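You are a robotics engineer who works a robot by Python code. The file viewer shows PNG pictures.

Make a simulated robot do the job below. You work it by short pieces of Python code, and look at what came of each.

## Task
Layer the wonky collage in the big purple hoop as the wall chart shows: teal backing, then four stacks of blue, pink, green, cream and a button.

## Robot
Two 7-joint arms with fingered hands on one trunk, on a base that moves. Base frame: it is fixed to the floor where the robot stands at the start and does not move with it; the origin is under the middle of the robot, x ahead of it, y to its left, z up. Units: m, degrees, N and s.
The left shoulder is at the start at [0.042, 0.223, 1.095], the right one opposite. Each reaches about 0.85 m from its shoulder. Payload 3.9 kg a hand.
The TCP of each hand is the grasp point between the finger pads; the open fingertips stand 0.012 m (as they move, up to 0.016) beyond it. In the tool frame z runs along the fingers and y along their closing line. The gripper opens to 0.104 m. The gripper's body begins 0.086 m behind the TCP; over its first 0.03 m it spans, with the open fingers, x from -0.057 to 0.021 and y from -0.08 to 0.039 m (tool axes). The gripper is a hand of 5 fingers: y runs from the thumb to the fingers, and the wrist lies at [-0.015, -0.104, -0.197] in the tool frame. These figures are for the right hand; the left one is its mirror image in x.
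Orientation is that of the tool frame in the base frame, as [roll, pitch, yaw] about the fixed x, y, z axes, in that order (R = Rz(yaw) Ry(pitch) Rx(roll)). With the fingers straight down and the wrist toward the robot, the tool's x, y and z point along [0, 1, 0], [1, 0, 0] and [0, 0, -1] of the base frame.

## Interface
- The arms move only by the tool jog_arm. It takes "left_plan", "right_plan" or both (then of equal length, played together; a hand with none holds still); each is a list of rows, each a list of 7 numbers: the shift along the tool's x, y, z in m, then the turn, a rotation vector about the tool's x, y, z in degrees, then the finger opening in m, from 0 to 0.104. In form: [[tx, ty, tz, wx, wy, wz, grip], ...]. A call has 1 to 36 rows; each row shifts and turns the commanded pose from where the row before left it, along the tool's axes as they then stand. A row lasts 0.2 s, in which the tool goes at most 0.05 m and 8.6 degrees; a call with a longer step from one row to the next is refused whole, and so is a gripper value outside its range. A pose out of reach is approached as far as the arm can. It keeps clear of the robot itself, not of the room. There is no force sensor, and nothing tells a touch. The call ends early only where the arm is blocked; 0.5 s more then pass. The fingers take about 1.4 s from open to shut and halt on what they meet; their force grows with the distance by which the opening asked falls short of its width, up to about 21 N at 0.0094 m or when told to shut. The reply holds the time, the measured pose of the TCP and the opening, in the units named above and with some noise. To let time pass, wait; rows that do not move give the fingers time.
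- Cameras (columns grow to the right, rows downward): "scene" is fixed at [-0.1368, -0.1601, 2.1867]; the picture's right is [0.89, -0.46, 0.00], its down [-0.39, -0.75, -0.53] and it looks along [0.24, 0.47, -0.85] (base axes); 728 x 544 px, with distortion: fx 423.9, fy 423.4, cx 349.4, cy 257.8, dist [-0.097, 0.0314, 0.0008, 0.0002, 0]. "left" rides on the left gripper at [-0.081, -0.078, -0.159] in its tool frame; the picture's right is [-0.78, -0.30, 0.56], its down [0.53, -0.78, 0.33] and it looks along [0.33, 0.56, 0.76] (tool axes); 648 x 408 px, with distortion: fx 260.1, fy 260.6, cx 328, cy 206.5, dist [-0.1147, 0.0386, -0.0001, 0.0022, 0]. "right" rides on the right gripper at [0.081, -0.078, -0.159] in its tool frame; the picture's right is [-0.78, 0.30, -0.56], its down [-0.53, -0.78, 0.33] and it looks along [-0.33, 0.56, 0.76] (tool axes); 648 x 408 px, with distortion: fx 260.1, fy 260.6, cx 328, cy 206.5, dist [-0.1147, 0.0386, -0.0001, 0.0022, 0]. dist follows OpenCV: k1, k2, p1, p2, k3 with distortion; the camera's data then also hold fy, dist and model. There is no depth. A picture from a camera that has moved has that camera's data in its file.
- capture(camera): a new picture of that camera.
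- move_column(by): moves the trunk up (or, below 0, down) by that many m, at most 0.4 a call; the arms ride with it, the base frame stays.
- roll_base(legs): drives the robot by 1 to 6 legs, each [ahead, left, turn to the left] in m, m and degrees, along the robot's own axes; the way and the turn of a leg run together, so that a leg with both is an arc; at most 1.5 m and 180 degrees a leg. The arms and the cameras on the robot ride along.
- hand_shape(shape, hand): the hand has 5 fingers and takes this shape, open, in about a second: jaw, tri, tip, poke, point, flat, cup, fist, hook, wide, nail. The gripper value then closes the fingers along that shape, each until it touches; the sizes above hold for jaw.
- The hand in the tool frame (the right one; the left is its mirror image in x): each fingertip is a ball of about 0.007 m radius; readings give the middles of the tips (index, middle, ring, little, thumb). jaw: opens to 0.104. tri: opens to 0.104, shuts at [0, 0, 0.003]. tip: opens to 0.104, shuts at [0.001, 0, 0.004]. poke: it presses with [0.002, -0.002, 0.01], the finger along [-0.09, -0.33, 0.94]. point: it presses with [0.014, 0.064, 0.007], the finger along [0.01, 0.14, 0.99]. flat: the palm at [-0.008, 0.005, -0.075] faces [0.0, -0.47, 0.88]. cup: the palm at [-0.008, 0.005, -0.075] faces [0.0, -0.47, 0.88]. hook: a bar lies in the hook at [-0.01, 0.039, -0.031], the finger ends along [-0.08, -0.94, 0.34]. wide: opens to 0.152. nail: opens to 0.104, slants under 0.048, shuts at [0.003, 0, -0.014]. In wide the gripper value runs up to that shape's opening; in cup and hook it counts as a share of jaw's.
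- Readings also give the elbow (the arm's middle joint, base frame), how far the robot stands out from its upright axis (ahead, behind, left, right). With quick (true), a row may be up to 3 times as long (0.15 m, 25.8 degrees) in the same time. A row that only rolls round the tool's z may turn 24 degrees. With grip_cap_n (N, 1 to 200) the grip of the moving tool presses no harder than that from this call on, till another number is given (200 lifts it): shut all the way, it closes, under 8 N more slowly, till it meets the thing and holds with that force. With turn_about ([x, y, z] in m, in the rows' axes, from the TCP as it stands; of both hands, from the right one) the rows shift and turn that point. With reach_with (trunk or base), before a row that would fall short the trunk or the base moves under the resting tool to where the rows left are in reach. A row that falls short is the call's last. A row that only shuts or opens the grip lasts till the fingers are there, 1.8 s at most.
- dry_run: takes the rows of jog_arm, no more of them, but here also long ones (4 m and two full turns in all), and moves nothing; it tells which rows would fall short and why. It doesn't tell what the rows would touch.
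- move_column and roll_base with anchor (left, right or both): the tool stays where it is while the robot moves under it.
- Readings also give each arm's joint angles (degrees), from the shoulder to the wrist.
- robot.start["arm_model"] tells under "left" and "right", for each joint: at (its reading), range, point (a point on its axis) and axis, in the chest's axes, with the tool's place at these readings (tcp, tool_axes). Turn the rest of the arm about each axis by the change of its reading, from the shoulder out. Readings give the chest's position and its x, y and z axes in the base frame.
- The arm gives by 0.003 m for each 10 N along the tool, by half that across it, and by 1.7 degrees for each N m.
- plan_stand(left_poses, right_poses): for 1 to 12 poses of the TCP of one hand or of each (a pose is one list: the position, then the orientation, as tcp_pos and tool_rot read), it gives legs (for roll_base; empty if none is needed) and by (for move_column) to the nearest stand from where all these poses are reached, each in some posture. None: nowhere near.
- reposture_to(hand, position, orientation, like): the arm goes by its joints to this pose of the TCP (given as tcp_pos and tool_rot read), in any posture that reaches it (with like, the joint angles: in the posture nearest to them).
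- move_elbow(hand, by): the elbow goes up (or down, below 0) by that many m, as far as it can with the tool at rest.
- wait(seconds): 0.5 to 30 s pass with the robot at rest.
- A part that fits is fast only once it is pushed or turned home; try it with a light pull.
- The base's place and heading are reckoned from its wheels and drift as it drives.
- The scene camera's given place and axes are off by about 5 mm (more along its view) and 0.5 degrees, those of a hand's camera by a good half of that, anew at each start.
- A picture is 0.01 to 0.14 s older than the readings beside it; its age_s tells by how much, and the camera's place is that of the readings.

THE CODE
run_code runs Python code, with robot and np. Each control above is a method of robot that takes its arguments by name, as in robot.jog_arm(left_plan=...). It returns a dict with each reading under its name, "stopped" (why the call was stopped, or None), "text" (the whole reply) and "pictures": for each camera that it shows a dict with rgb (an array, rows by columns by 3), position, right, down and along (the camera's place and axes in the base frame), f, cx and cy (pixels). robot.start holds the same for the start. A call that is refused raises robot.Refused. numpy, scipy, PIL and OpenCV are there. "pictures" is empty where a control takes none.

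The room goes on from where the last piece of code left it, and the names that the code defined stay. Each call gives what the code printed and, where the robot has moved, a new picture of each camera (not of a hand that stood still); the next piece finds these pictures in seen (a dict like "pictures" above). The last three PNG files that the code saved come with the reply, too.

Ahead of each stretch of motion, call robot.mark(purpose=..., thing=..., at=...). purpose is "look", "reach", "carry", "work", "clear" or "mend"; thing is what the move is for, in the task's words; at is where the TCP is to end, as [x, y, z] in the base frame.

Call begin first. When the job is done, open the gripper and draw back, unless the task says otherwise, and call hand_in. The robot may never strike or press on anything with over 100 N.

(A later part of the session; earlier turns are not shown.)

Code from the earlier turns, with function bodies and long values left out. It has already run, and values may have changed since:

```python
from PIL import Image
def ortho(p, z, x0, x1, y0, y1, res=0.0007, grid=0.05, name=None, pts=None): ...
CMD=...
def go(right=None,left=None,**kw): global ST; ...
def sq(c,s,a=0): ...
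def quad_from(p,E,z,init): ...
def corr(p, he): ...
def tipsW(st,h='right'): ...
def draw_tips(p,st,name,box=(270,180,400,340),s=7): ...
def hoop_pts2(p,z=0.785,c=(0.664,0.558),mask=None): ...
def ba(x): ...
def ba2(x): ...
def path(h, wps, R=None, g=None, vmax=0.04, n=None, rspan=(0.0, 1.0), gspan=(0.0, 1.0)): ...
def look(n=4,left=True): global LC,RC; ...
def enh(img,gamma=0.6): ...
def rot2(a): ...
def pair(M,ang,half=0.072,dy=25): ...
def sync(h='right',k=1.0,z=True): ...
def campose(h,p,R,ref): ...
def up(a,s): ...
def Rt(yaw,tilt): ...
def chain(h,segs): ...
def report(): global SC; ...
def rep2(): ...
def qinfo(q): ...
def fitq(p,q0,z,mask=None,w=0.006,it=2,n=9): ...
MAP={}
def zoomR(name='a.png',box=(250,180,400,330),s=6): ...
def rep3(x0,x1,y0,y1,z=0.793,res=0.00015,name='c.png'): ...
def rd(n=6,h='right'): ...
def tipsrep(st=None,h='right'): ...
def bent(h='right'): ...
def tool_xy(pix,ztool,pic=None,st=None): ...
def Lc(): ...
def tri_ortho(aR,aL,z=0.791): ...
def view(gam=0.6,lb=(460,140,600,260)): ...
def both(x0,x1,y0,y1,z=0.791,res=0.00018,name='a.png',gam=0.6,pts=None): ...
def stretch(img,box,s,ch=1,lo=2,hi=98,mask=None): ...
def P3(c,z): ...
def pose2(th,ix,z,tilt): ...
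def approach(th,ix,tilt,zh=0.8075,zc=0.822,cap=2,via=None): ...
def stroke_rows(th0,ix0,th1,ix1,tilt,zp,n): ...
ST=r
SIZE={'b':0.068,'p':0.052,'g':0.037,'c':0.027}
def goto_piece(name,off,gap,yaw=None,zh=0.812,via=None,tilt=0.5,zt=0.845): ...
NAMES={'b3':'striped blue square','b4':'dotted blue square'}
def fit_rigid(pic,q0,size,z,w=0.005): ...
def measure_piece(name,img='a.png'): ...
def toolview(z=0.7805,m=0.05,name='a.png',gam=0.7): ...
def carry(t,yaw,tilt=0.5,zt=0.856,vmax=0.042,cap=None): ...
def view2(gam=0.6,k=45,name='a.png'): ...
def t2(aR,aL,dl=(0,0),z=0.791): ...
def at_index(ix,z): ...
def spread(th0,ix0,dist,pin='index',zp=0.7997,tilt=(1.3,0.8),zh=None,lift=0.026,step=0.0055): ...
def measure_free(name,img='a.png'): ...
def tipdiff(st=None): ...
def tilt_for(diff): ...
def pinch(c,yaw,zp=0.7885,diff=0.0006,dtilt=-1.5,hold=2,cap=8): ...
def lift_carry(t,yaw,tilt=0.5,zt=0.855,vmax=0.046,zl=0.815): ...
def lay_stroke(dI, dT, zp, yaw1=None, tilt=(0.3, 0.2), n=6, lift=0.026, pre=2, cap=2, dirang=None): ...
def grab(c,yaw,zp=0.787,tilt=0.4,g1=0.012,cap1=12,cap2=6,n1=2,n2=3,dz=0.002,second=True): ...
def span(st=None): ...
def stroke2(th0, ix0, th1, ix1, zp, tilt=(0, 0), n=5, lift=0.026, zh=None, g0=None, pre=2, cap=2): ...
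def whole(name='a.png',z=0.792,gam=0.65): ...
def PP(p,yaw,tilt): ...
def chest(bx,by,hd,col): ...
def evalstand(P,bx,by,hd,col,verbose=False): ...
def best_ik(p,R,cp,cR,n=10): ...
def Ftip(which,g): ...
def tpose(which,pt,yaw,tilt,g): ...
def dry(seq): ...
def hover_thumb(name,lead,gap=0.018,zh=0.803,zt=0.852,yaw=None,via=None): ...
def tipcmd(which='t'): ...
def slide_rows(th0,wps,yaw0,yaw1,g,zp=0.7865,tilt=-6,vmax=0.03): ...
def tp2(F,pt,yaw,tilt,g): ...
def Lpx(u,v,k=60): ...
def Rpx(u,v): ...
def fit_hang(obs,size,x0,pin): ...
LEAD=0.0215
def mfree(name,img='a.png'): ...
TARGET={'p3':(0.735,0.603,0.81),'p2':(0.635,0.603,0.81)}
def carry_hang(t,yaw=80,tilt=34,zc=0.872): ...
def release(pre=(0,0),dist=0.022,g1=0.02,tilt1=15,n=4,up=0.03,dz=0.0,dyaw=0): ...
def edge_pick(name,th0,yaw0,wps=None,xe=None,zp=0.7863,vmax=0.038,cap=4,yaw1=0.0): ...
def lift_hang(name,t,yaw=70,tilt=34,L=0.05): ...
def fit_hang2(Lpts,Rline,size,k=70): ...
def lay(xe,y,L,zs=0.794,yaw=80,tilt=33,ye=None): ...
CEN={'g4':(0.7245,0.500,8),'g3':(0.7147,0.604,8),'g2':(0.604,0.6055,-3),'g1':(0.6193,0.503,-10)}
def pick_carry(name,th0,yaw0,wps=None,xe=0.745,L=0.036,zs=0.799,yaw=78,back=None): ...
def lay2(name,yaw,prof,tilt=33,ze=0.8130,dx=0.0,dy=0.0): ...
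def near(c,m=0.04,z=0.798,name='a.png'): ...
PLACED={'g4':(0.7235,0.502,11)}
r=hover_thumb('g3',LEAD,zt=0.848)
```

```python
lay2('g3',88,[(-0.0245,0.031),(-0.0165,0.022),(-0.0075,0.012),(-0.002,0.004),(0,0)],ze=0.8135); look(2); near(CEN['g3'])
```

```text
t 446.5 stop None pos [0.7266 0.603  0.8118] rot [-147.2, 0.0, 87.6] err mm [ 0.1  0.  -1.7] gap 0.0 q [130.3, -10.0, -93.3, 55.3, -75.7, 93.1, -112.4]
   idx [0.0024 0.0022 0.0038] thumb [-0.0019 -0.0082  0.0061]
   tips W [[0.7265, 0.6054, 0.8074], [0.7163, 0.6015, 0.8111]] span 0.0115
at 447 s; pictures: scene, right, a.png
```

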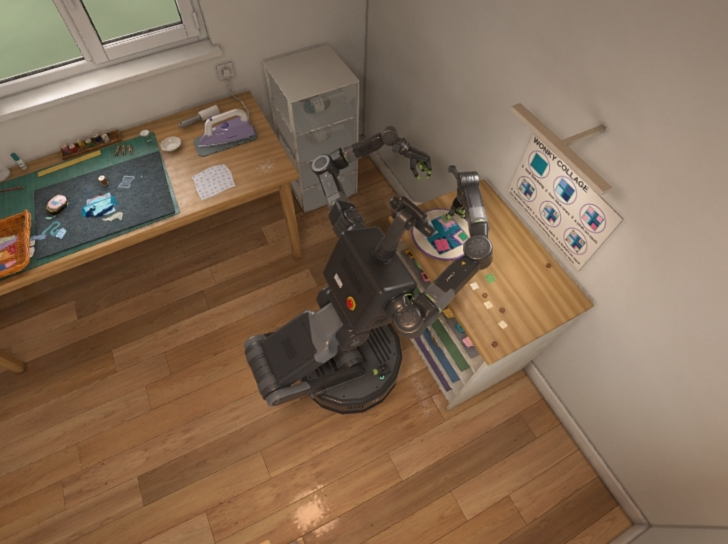

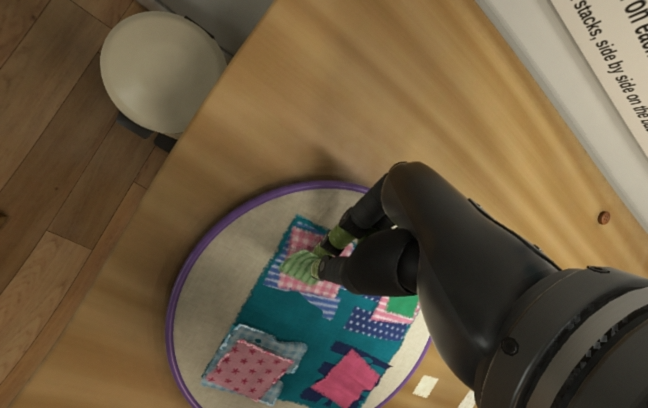

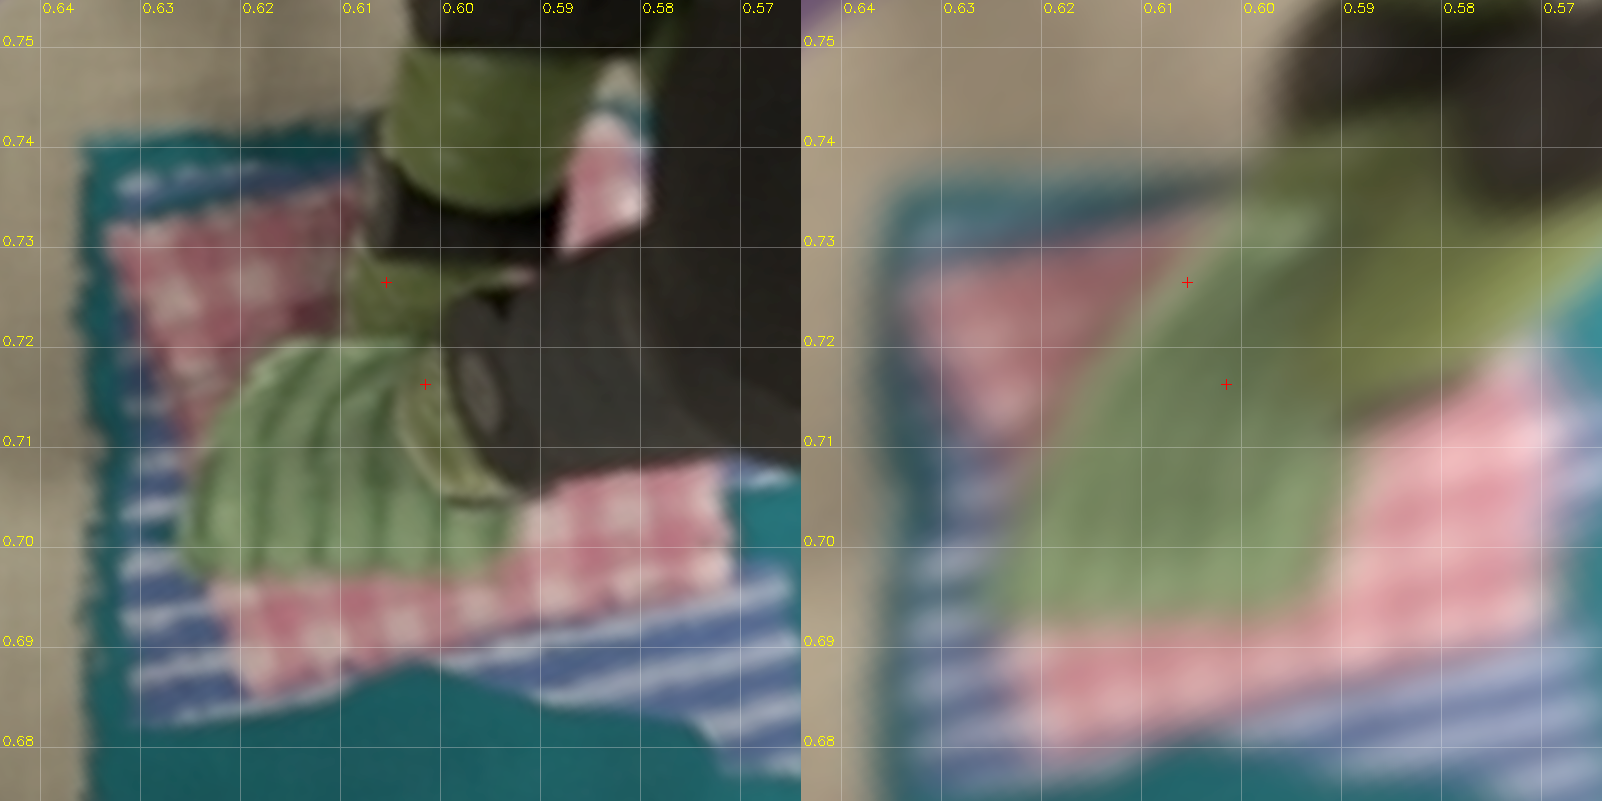

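```python
robot.mark(purpose='clear',thing=NAMES['g3'],at=[0.735,0.603,0.845])
release(pre=(-0.002,0.0),dyaw=5,dz=0.0)
look(4); near(CEN['g3'])
```

```text
t 449.1 stop None pos [0.7344 0.6065 0.8459] rot [-164.9, 0.1, 93.1] err mm [0.3 1.1 0.1] gap 0.0203 q [136.1, -6.2, -89.9, 69.5, -88.6, 89.3, -107.1]
   idx [0.0003 0.017  0.0044] thumb [ 0.0004 -0.0184  0.0037]
   tips W [[0.7496, 0.6076, 0.8372], [0.7157, 0.6059, 0.8471]] span 0.0354
at 449 s; pictures: scene, right, a.png
```

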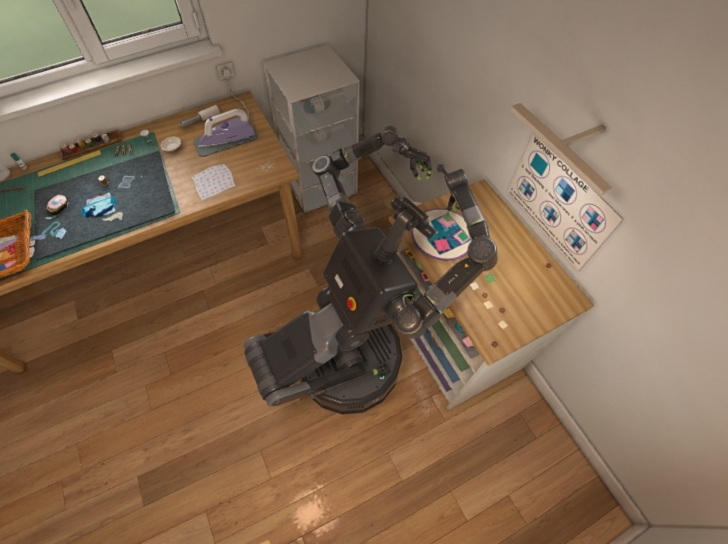

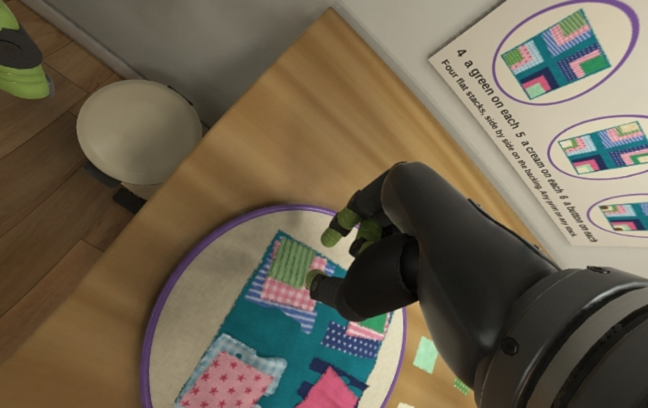

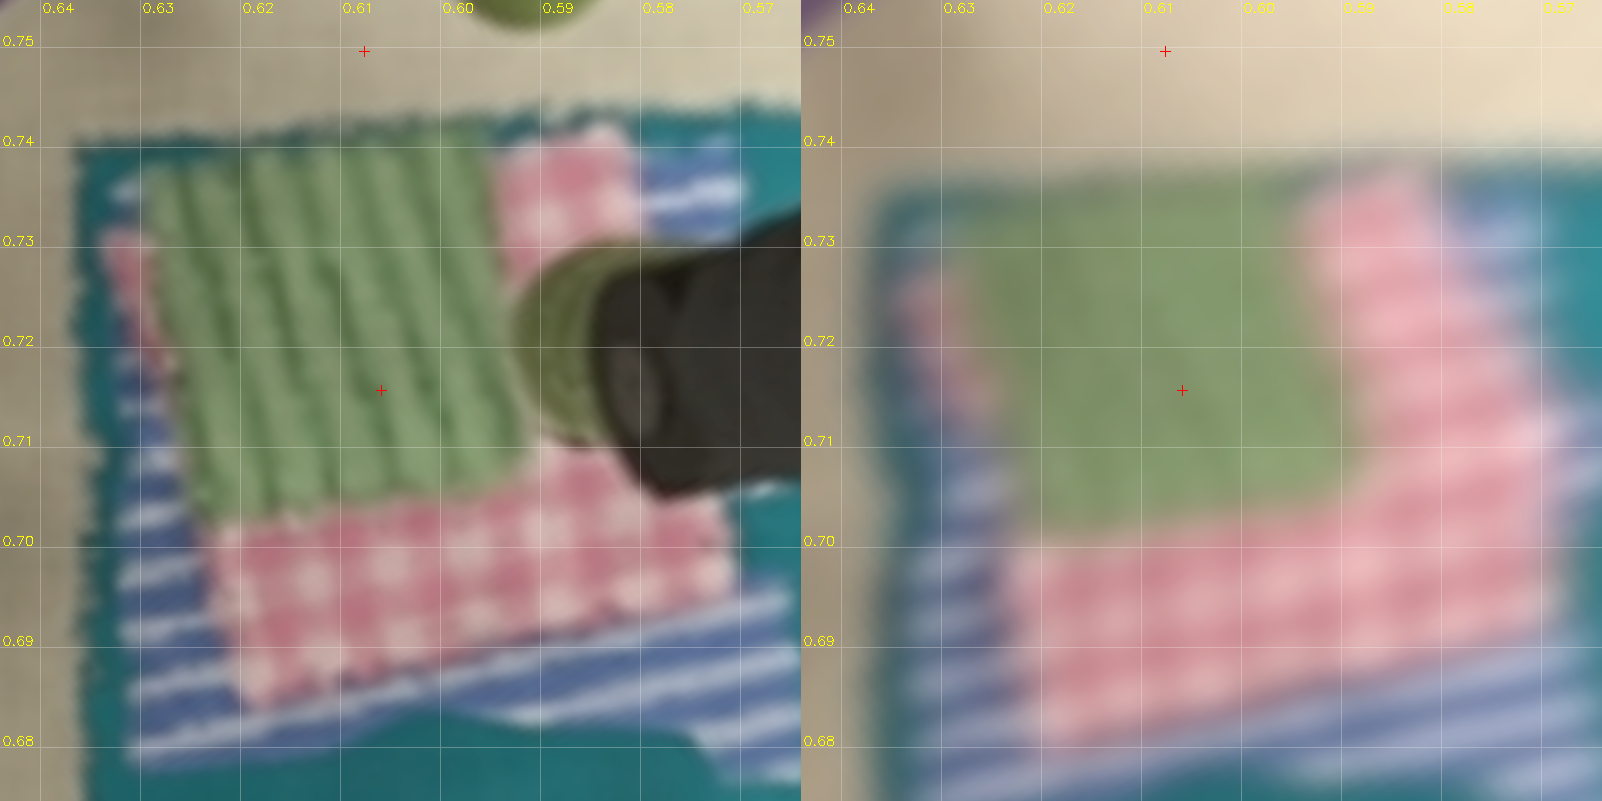

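```python
PLACED['g3']=(0.720,0.607,8)
r=hover_thumb('g2',LEAD,zt=0.85)
def show_piece(name,img='a.png'):
    look(5,left=False); c=MAP[name].mean(0); m=SIZE[name[0]]/2+0.014
    Image.fromarray(enh(ortho(RC,0.7805,c[0]-m,c[0]+m,c[1]-m,c[1]+m,res=2*m/600,grid=0.01,pts=np.r_[tipsW(ST)[[0,4]][:,:2],MAP[name]]),0.7)).save(img)
if r: show_piece('g2')
```

```text
t 452.9 stop None pos [0.7089 0.2831 0.809 ] rot [175.1, 0.1, -5.0] err mm [-0.9 -0.7  1.4] gap 0.0175 q [151.1, 17.9, -123.5, 97.6, -70.1, 108.4, -22.7]
   idx [-0.0002  0.0159  0.0039] thumb [ 0.0001 -0.0171  0.0024]
   tips W [[0.7073, 0.267, 0.8065], [0.7105, 0.2999, 0.8051]] span 0.033
at 453 s; pictures: scene, right, a.png
```

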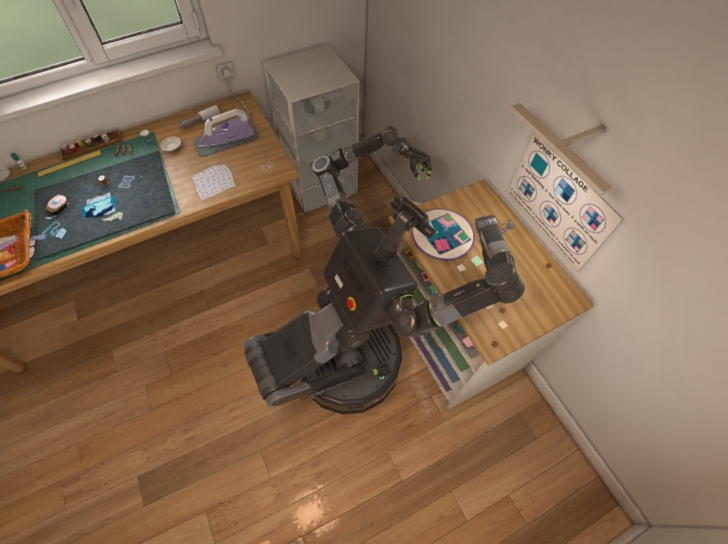

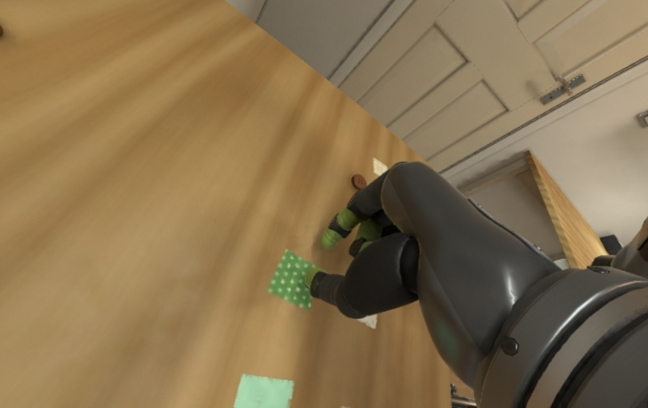

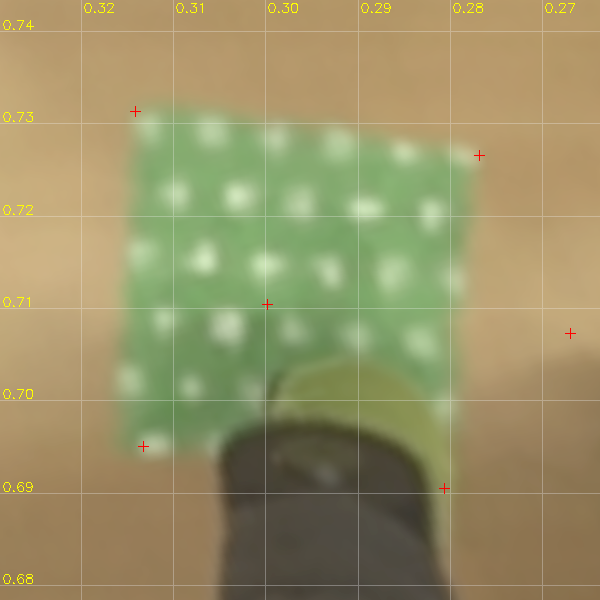

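```python
TARGET['g2']=(0.6125,0.6035,0.814)
pick_carry('g2',(0.711,0.2997),-5.0,wps=[(0.722,0.22),(0.74,0.12)],L=0.036,yaw=78,back=0.031);
```

```text
t 459.6 stop None pos [0.7442 0.0096 0.7869] rot [-135.2, 0.3, 0.0] err mm [-0.8  1.6 -0.6] gap 0.0 q [140.9, 67.5, -112.9, 72.2, -73.2, 96.1, -86.0]
   idx [0.0019 0.0047 0.005 ] thumb [-0.0003 -0.0074  0.0036]
   tips W [[0.7461, 0.0098, 0.78], [0.7439, 0.0174, 0.7896]] span 0.0124
t 465.5 stop None pos [0.5822 0.6025 0.8494] rot [-146.1, 0.1, 77.8] err mm [ 0.7 -1.   0.4] gap 0.0 q [143.9, -2.5, -91.3, 87.5, -62.2, 89.4, -78.3]
   idx [0.0019 0.0047 0.005 ] thumb [-0.0022 -0.0068  0.004 ]
   tips W [[0.5837, 0.6041, 0.8426], [0.574, 0.602, 0.8499]] span 0.0122
at 466 s; pictures: scene, right, b.png, a.png
```

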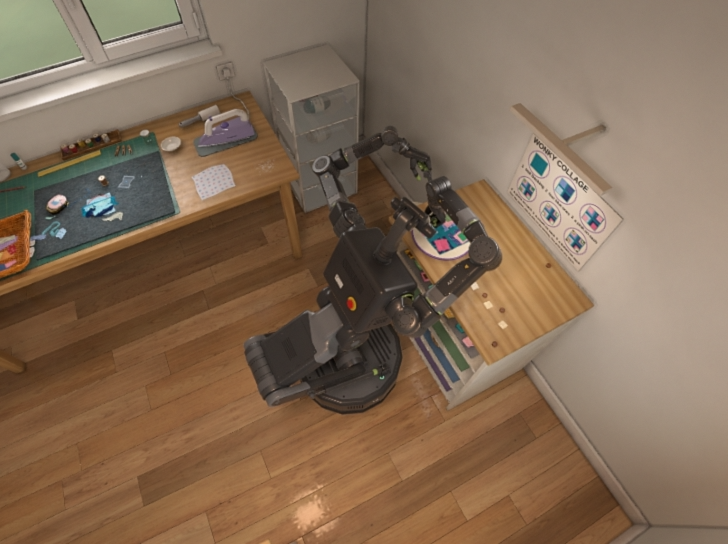

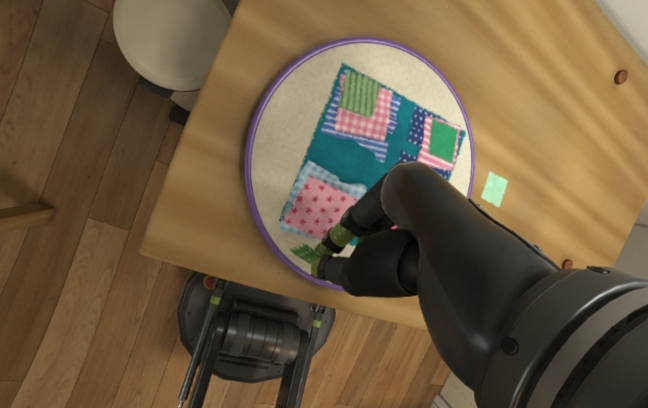

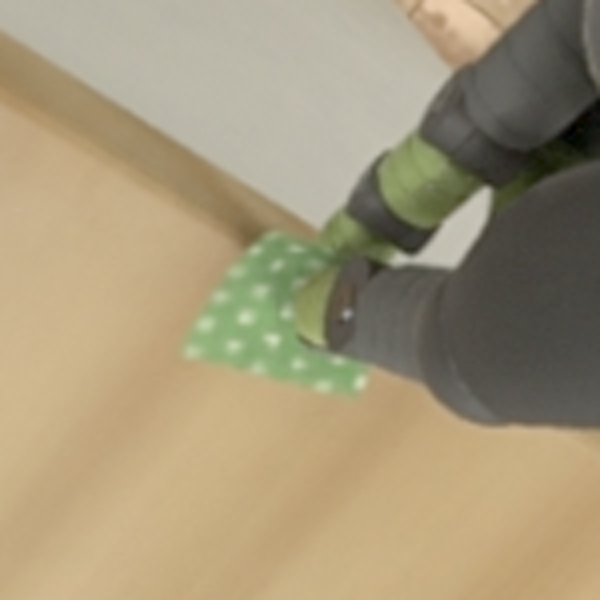

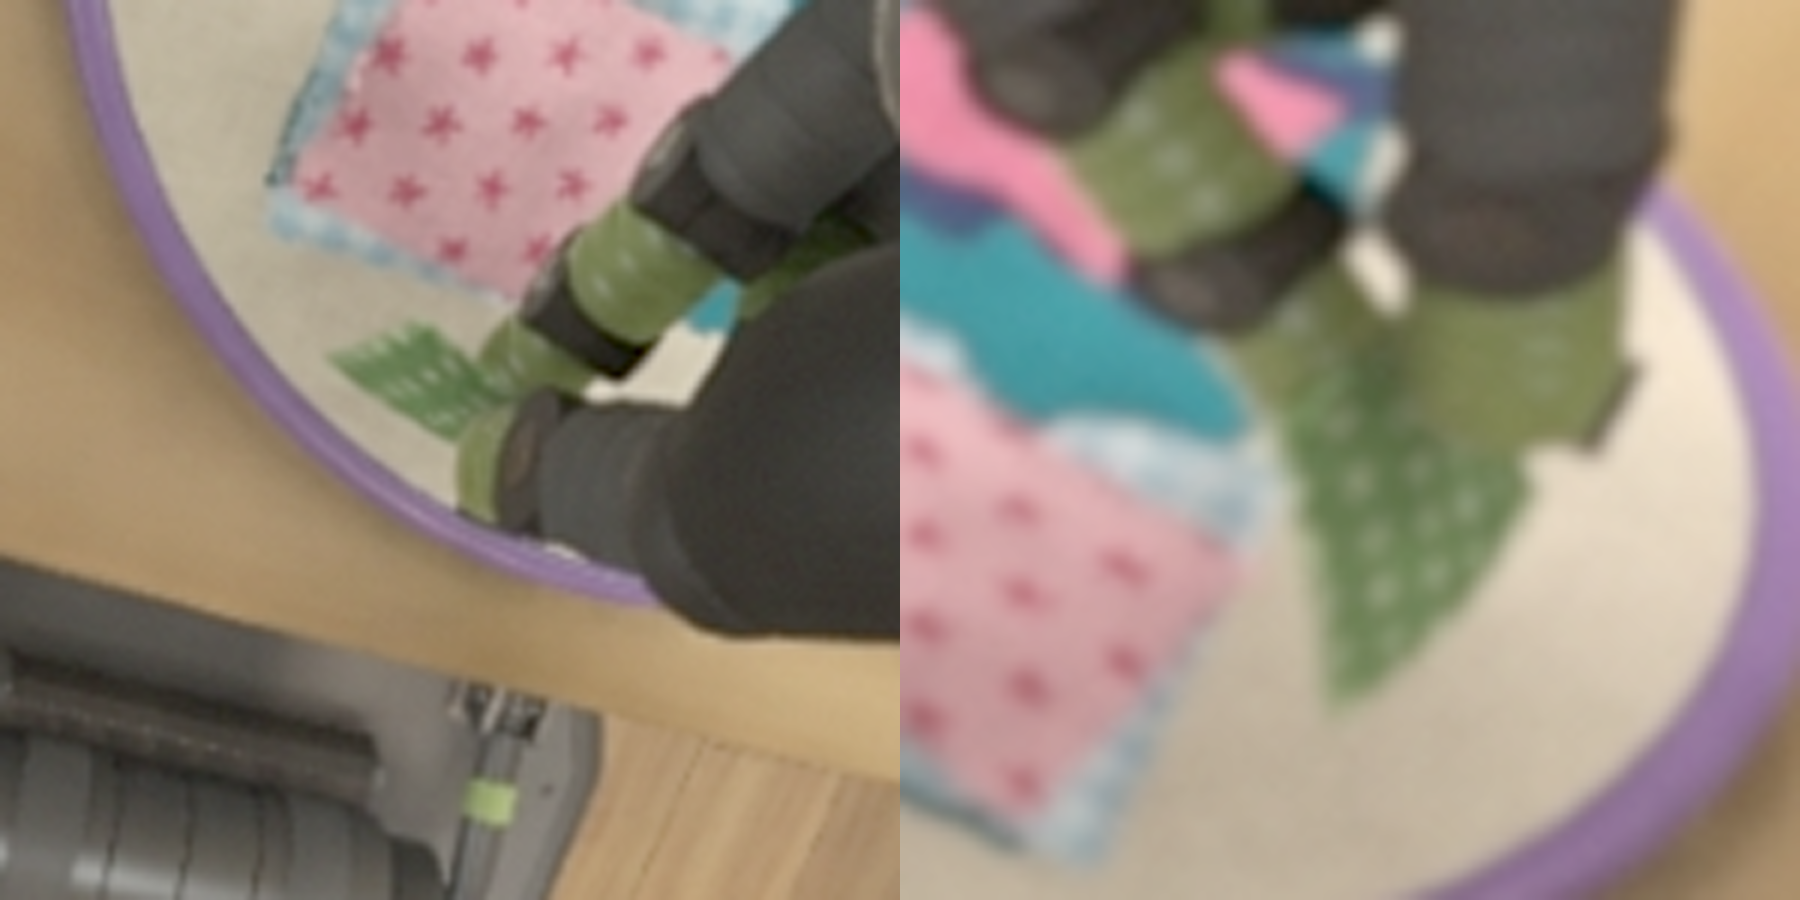

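```python
lay2('g2',80,[(-0.021,0.031),(-0.0125,0.022),(-0.0055,0.012),(-0.001,0.004),(0,0)],ze=0.8135,dx=0.001); look(2); near(CEN['g2'])
```

```text
t 467.0 stop None pos [0.6151 0.6032 0.8125] rot [-147.0, 0.0, 79.9] err mm [ 1.6 -0.3 -1. ] gap 0.0 q [136.1, -3.2, -92.0, 84.8, -70.6, 89.3, -82.4]
   idx [0.0019 0.0047 0.005 ] thumb [-0.0022 -0.0068  0.004 ]
   tips W [[0.6166, 0.6049, 0.8057], [0.607, 0.6024, 0.8128]] span 0.0122
at 467 s; pictures: scene, right, a.png
```

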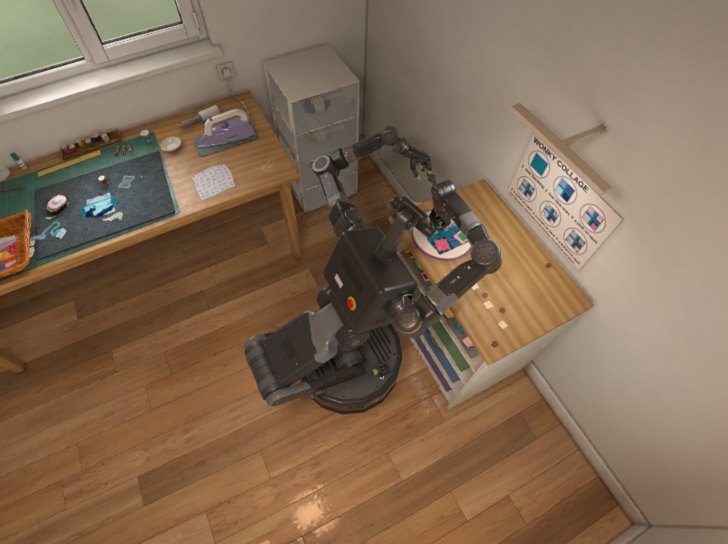

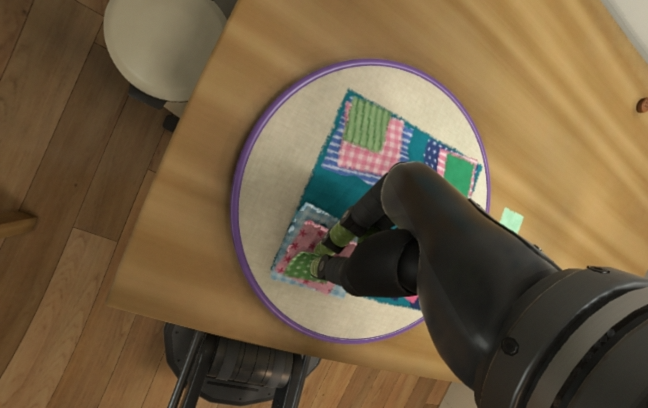

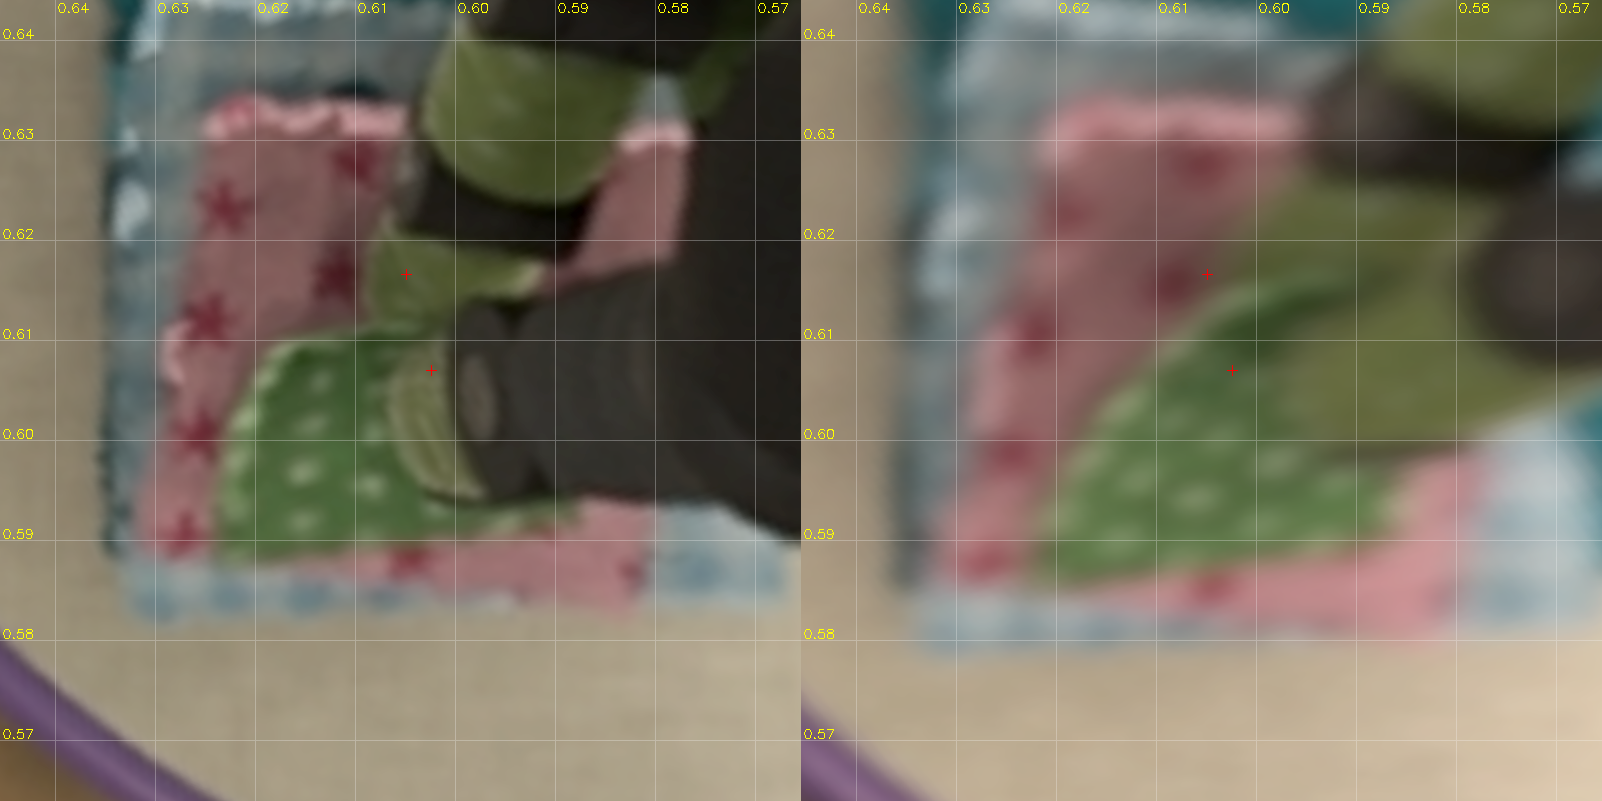

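```python
def release_pin(pre=(0,0),dyaw=0,zt=0.8025,back=0.0,up=0.035,g1=0.02):
    sync('right'); R0=CMD['right']['R']; yaw=np.degrees(np.arctan2(R0[1,0],R0[0,0])); tilt0=np.degrees(np.arcsin(-R0[2,1]))
    p0=CMD['right']['p'].copy(); seq=[]
    if np.linalg.norm(pre)>0 or dyaw:
        for s in (0.55,1.0): seq.append((p0+np.r_[pre,0]*s,Rt(yaw+dyaw*s,tilt0),0.0))
        p0,R0,_=seq[-1]; yaw+=dyaw
    F0=np.array(ST['right_fingertips'])[4]; t0=p0+R0@F0; u=np.array([np.sin(np.radians(yaw)),-np.cos(np.radians(yaw)),0])
    zi=(p0+R0@np.array(ST['right_fingertips'])[0])[2]
    gs=[0,0,0.0035,0.007,0.0115,0.016,g1]; ts=[tilt0-8,tilt0-16,tilt0-24,tilt0-32,-6,-7,-7]
    for i,(g,tl) in enumerate(zip(gs,ts)):
        F=F0 if g==0 else np.array([0,-(g/2+0.0082),0.003]); sp=0.0125 if g==0 else g+0.0145
        z=max(zt,zi+sp*np.sin(np.radians(tl))) if i<4 else zt
        seq.append(tp2(F,np.r_[t0[:2]-u[:2]*back*min(1,(i+1)/4),z],yaw,tl,g))
    p,R,g=seq[-1]
    seq+=[(p+[0,0,0.004],R,g),(p+[0,0,0.016],R,g),(p+[0,0,up],R,g)]
    if not dry(seq): return None
    r=go(seq); tipsrep(); return r
robot.mark(purpose='clear',thing=NAMES['g2'],at=[0.622,0.60,0.84])
release_pin(pre=(-0.001,0.0),dyaw=-11,back=0.002)
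look(4); near(CEN['g2'])
```

```text
t 469.8 stop None pos [0.6196 0.5987 0.8436] rot [173.0, -0.1, 69.0] err mm [-1.   0.4  0.9] gap 0.0168 q [148.2, -13.1, -92.5, 96.8, -91.5, 103.0, -53.7]
   idx [0.0001 0.0161 0.004 ] thumb [ 0.0001 -0.0181  0.0026]
   tips W [[0.635, 0.5929, 0.8416], [0.6032, 0.6051, 0.8388]] span 0.0342
at 470 s; pictures: scene, right, a.png
```

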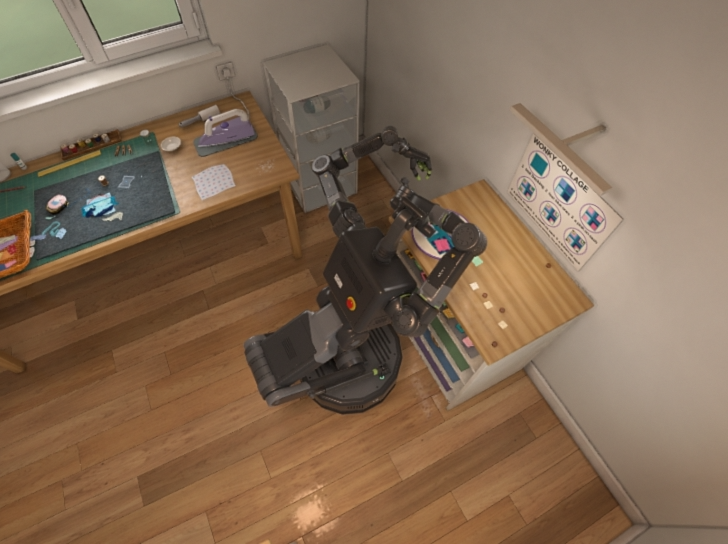

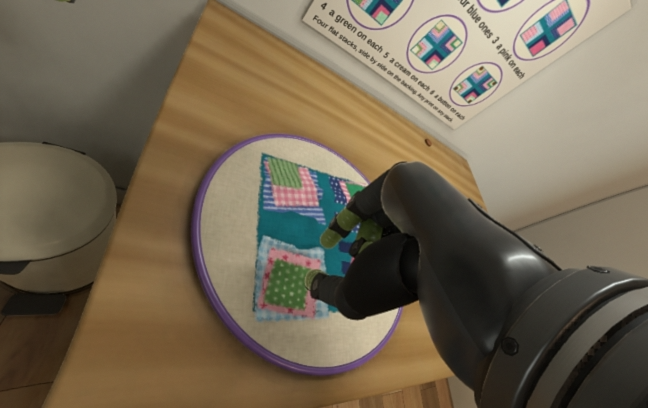

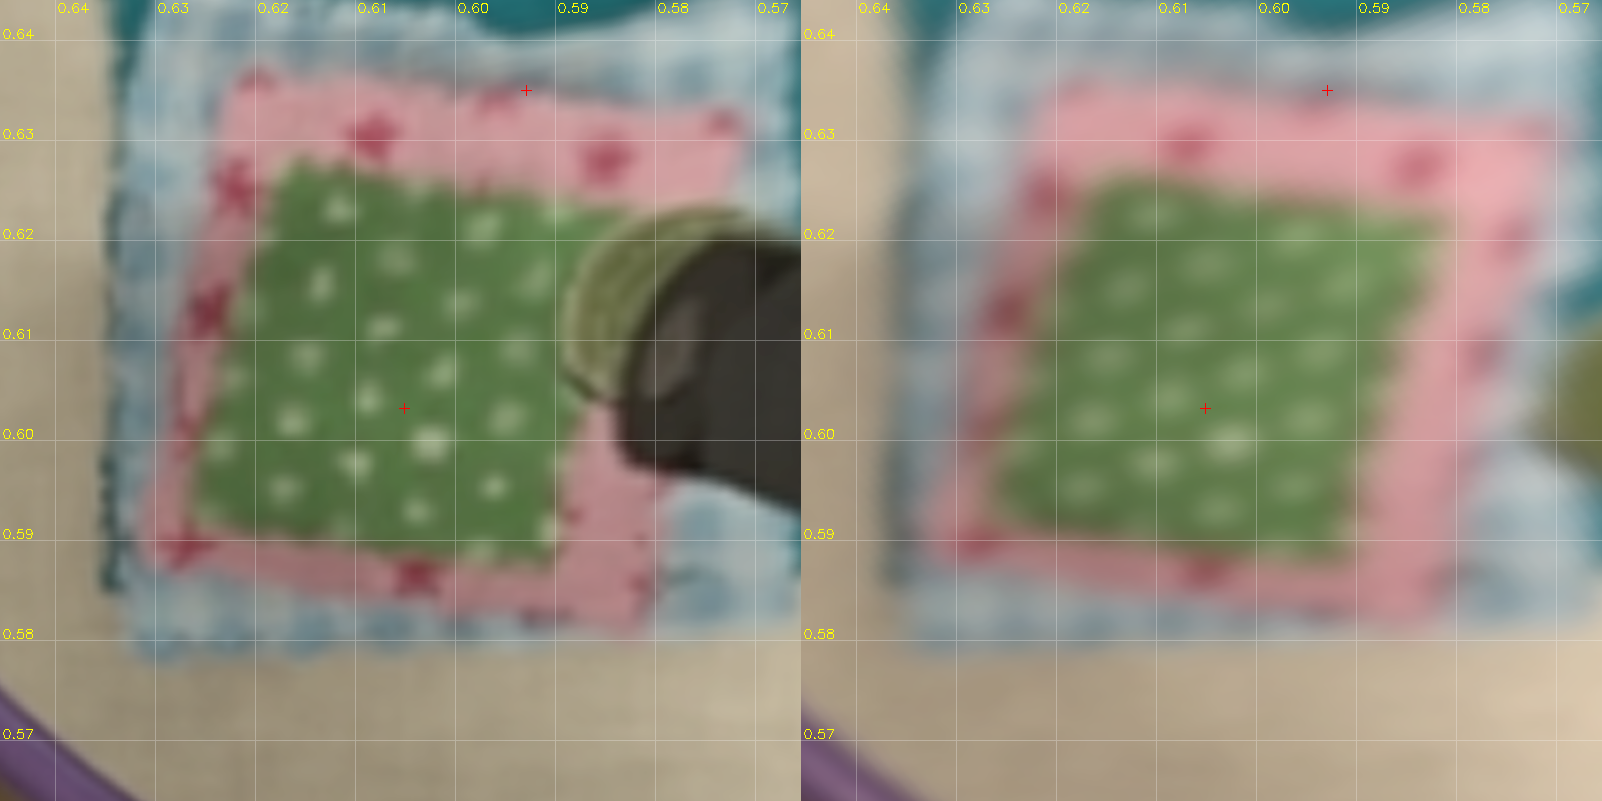

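```python
PLACED['g2']=(0.607,0.6025,-11)
r=hover_thumb('g1',LEAD,zt=0.85)
if r: show_piece('g1')
```

```text
t 472.4 stop None pos [0.7112 0.3725 0.8073] rot [174.9, 0.0, 3.8] err mm [-1.1  0.9 -0.3] gap 0.0172 q [146.8, 6.6, -116.2, 91.1, -70.9, 110.3, -23.5]
   idx [0.0003 0.0147 0.0042] thumb [-0.0007 -0.0173  0.0037]
   tips W [[0.7125, 0.3575, 0.8044], [0.7094, 0.3893, 0.8021]] span 0.032
at 472 s; pictures: scene, right, a.png
```

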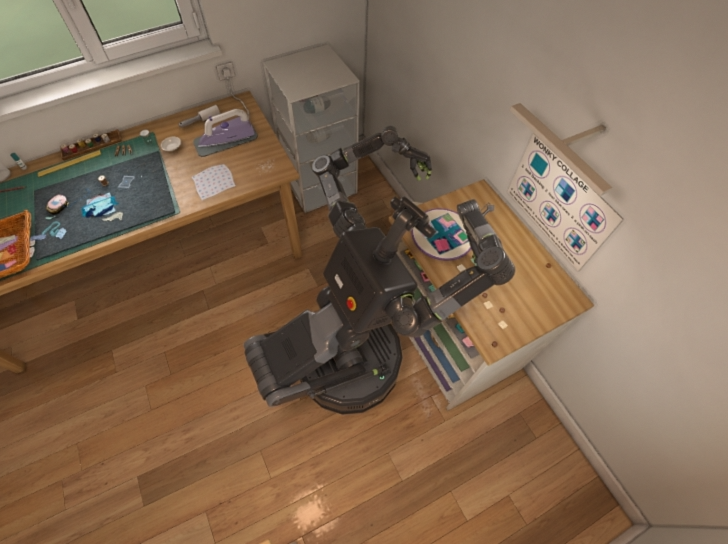

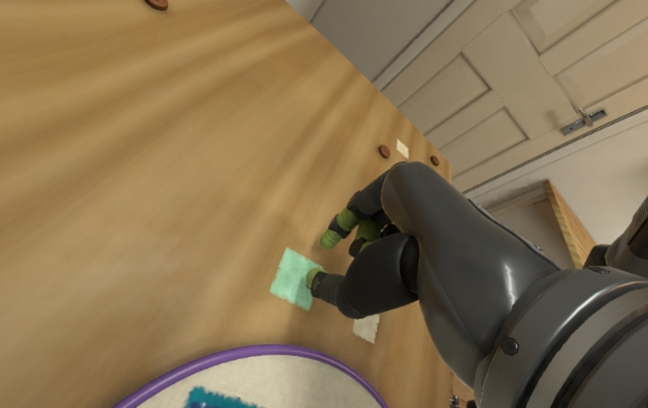

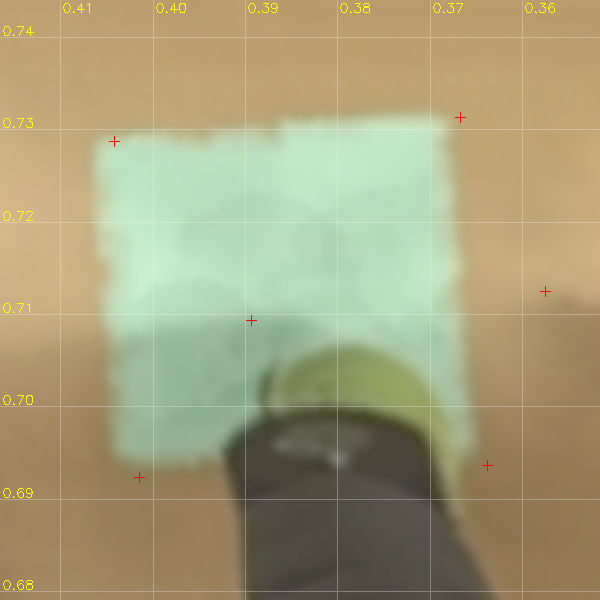

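```python
TARGET['g1']=(0.627,0.501,0.814)
r=pick_carry('g1',(0.712,0.3868),3.8,wps=[(0.722,0.27),(0.74,0.14)],L=0.038,yaw=70,back=0.028)
```

```text
t 479.9 stop None pos [0.7467 0.0071 0.787 ] rot [-134.8, -0.2, 0.1] err mm [ 1.7 -0.9 -0.5] gap 0.0003 q [140.2, 67.2, -112.4, 71.1, -73.0, 95.9, -86.8]
   idx [0.0005 0.0063 0.0043] thumb [-0.0003 -0.0067  0.0039]
   tips W [[0.7472, 0.0057, 0.7795], [0.7464, 0.0146, 0.789]] span 0.013
t 485.0 stop None pos [0.5994 0.5003 0.8516] rot [-145.9, -0.1, 69.6] err mm [ 0.4 -0.7  0.6] gap 0.0003 q [146.6, 15.1, -96.2, 102.0, -60.4, 87.2, -75.4]
   idx [0.0005 0.0063 0.0043] thumb [-0.0005 -0.0069  0.0044]
   tips W [[0.6022, 0.4998, 0.8445], [0.5916, 0.5027, 0.8518]] span 0.0132
at 485 s; pictures: scene, right, b.png, a.png
```

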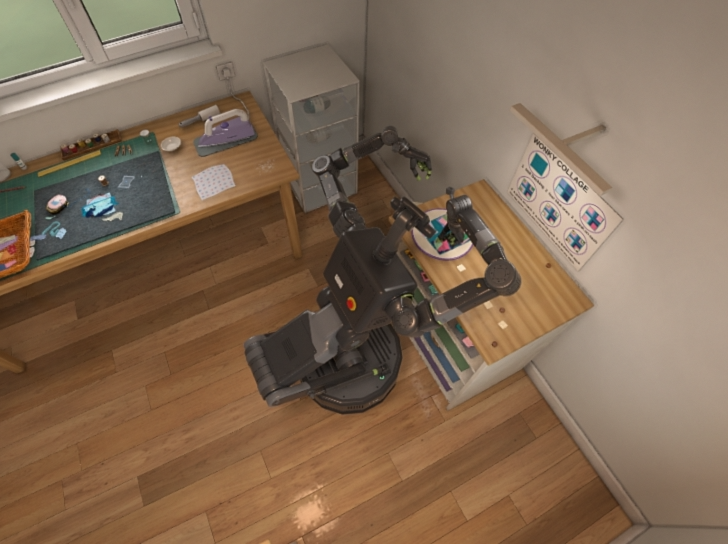

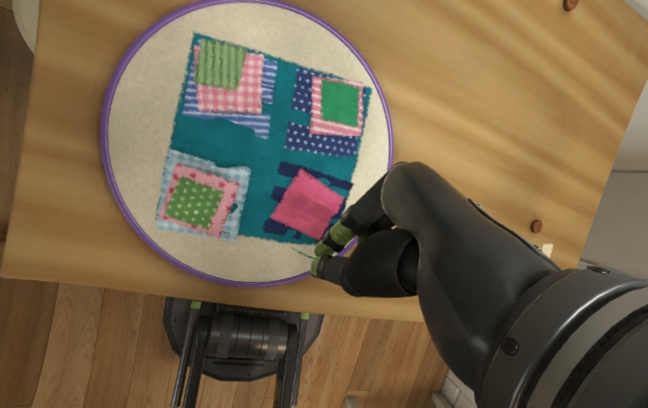

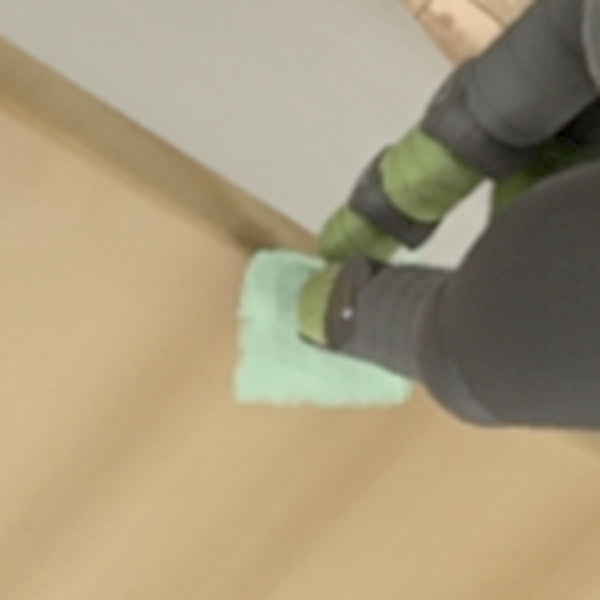

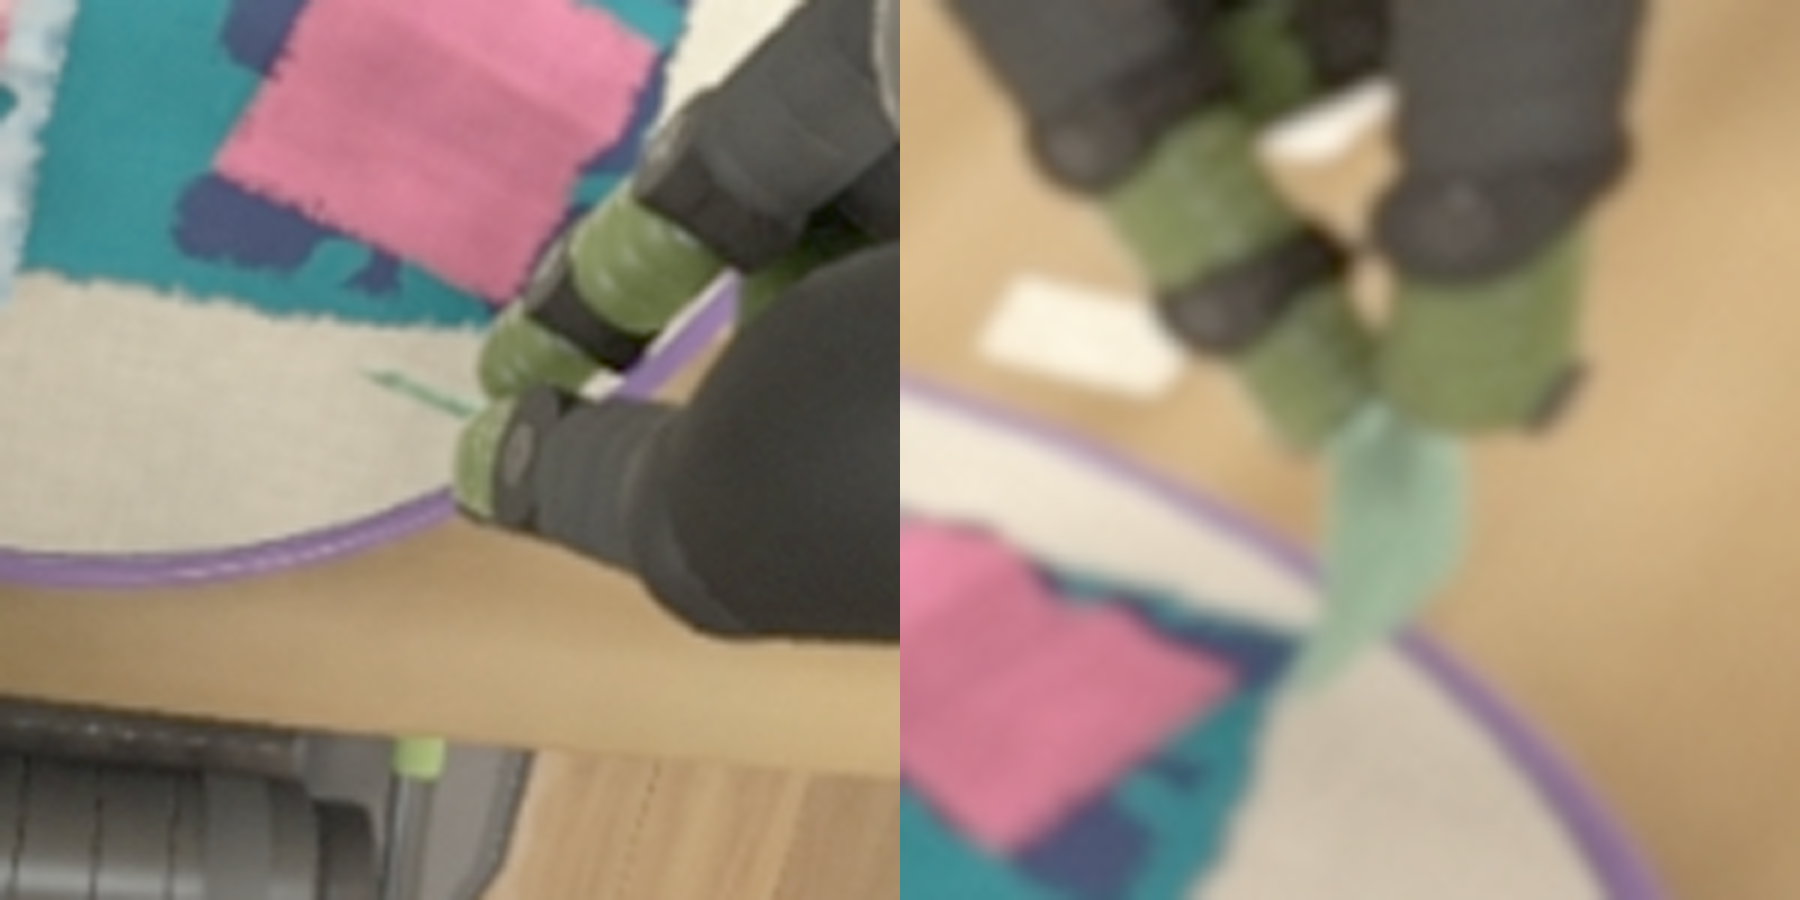

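```python
lay2('g1',60,[(-0.021,0.033),(-0.0125,0.023),(-0.0055,0.013),(-0.001,0.004),(0,0)],ze=0.8145,dx=0.001,dy=0.002); look(2); near(CEN['g1'])
```

```text
t 489.3 stop None pos [0.6284 0.5018 0.8128] rot [-147.0, 0.2, 60.1] err mm [ 0.4 -1.2 -1.7] gap 0.0003 q [144.8, 13.8, -101.9, 100.6, -63.8, 83.2, -68.1]
   idx [0.0005 0.0063 0.0043] thumb [-0.0005 -0.0069  0.0044]
   tips W [[0.6312, 0.5007, 0.8058], [0.6211, 0.5054, 0.8129]] span 0.0132
at 490 s; pictures: scene, right, a.png
```

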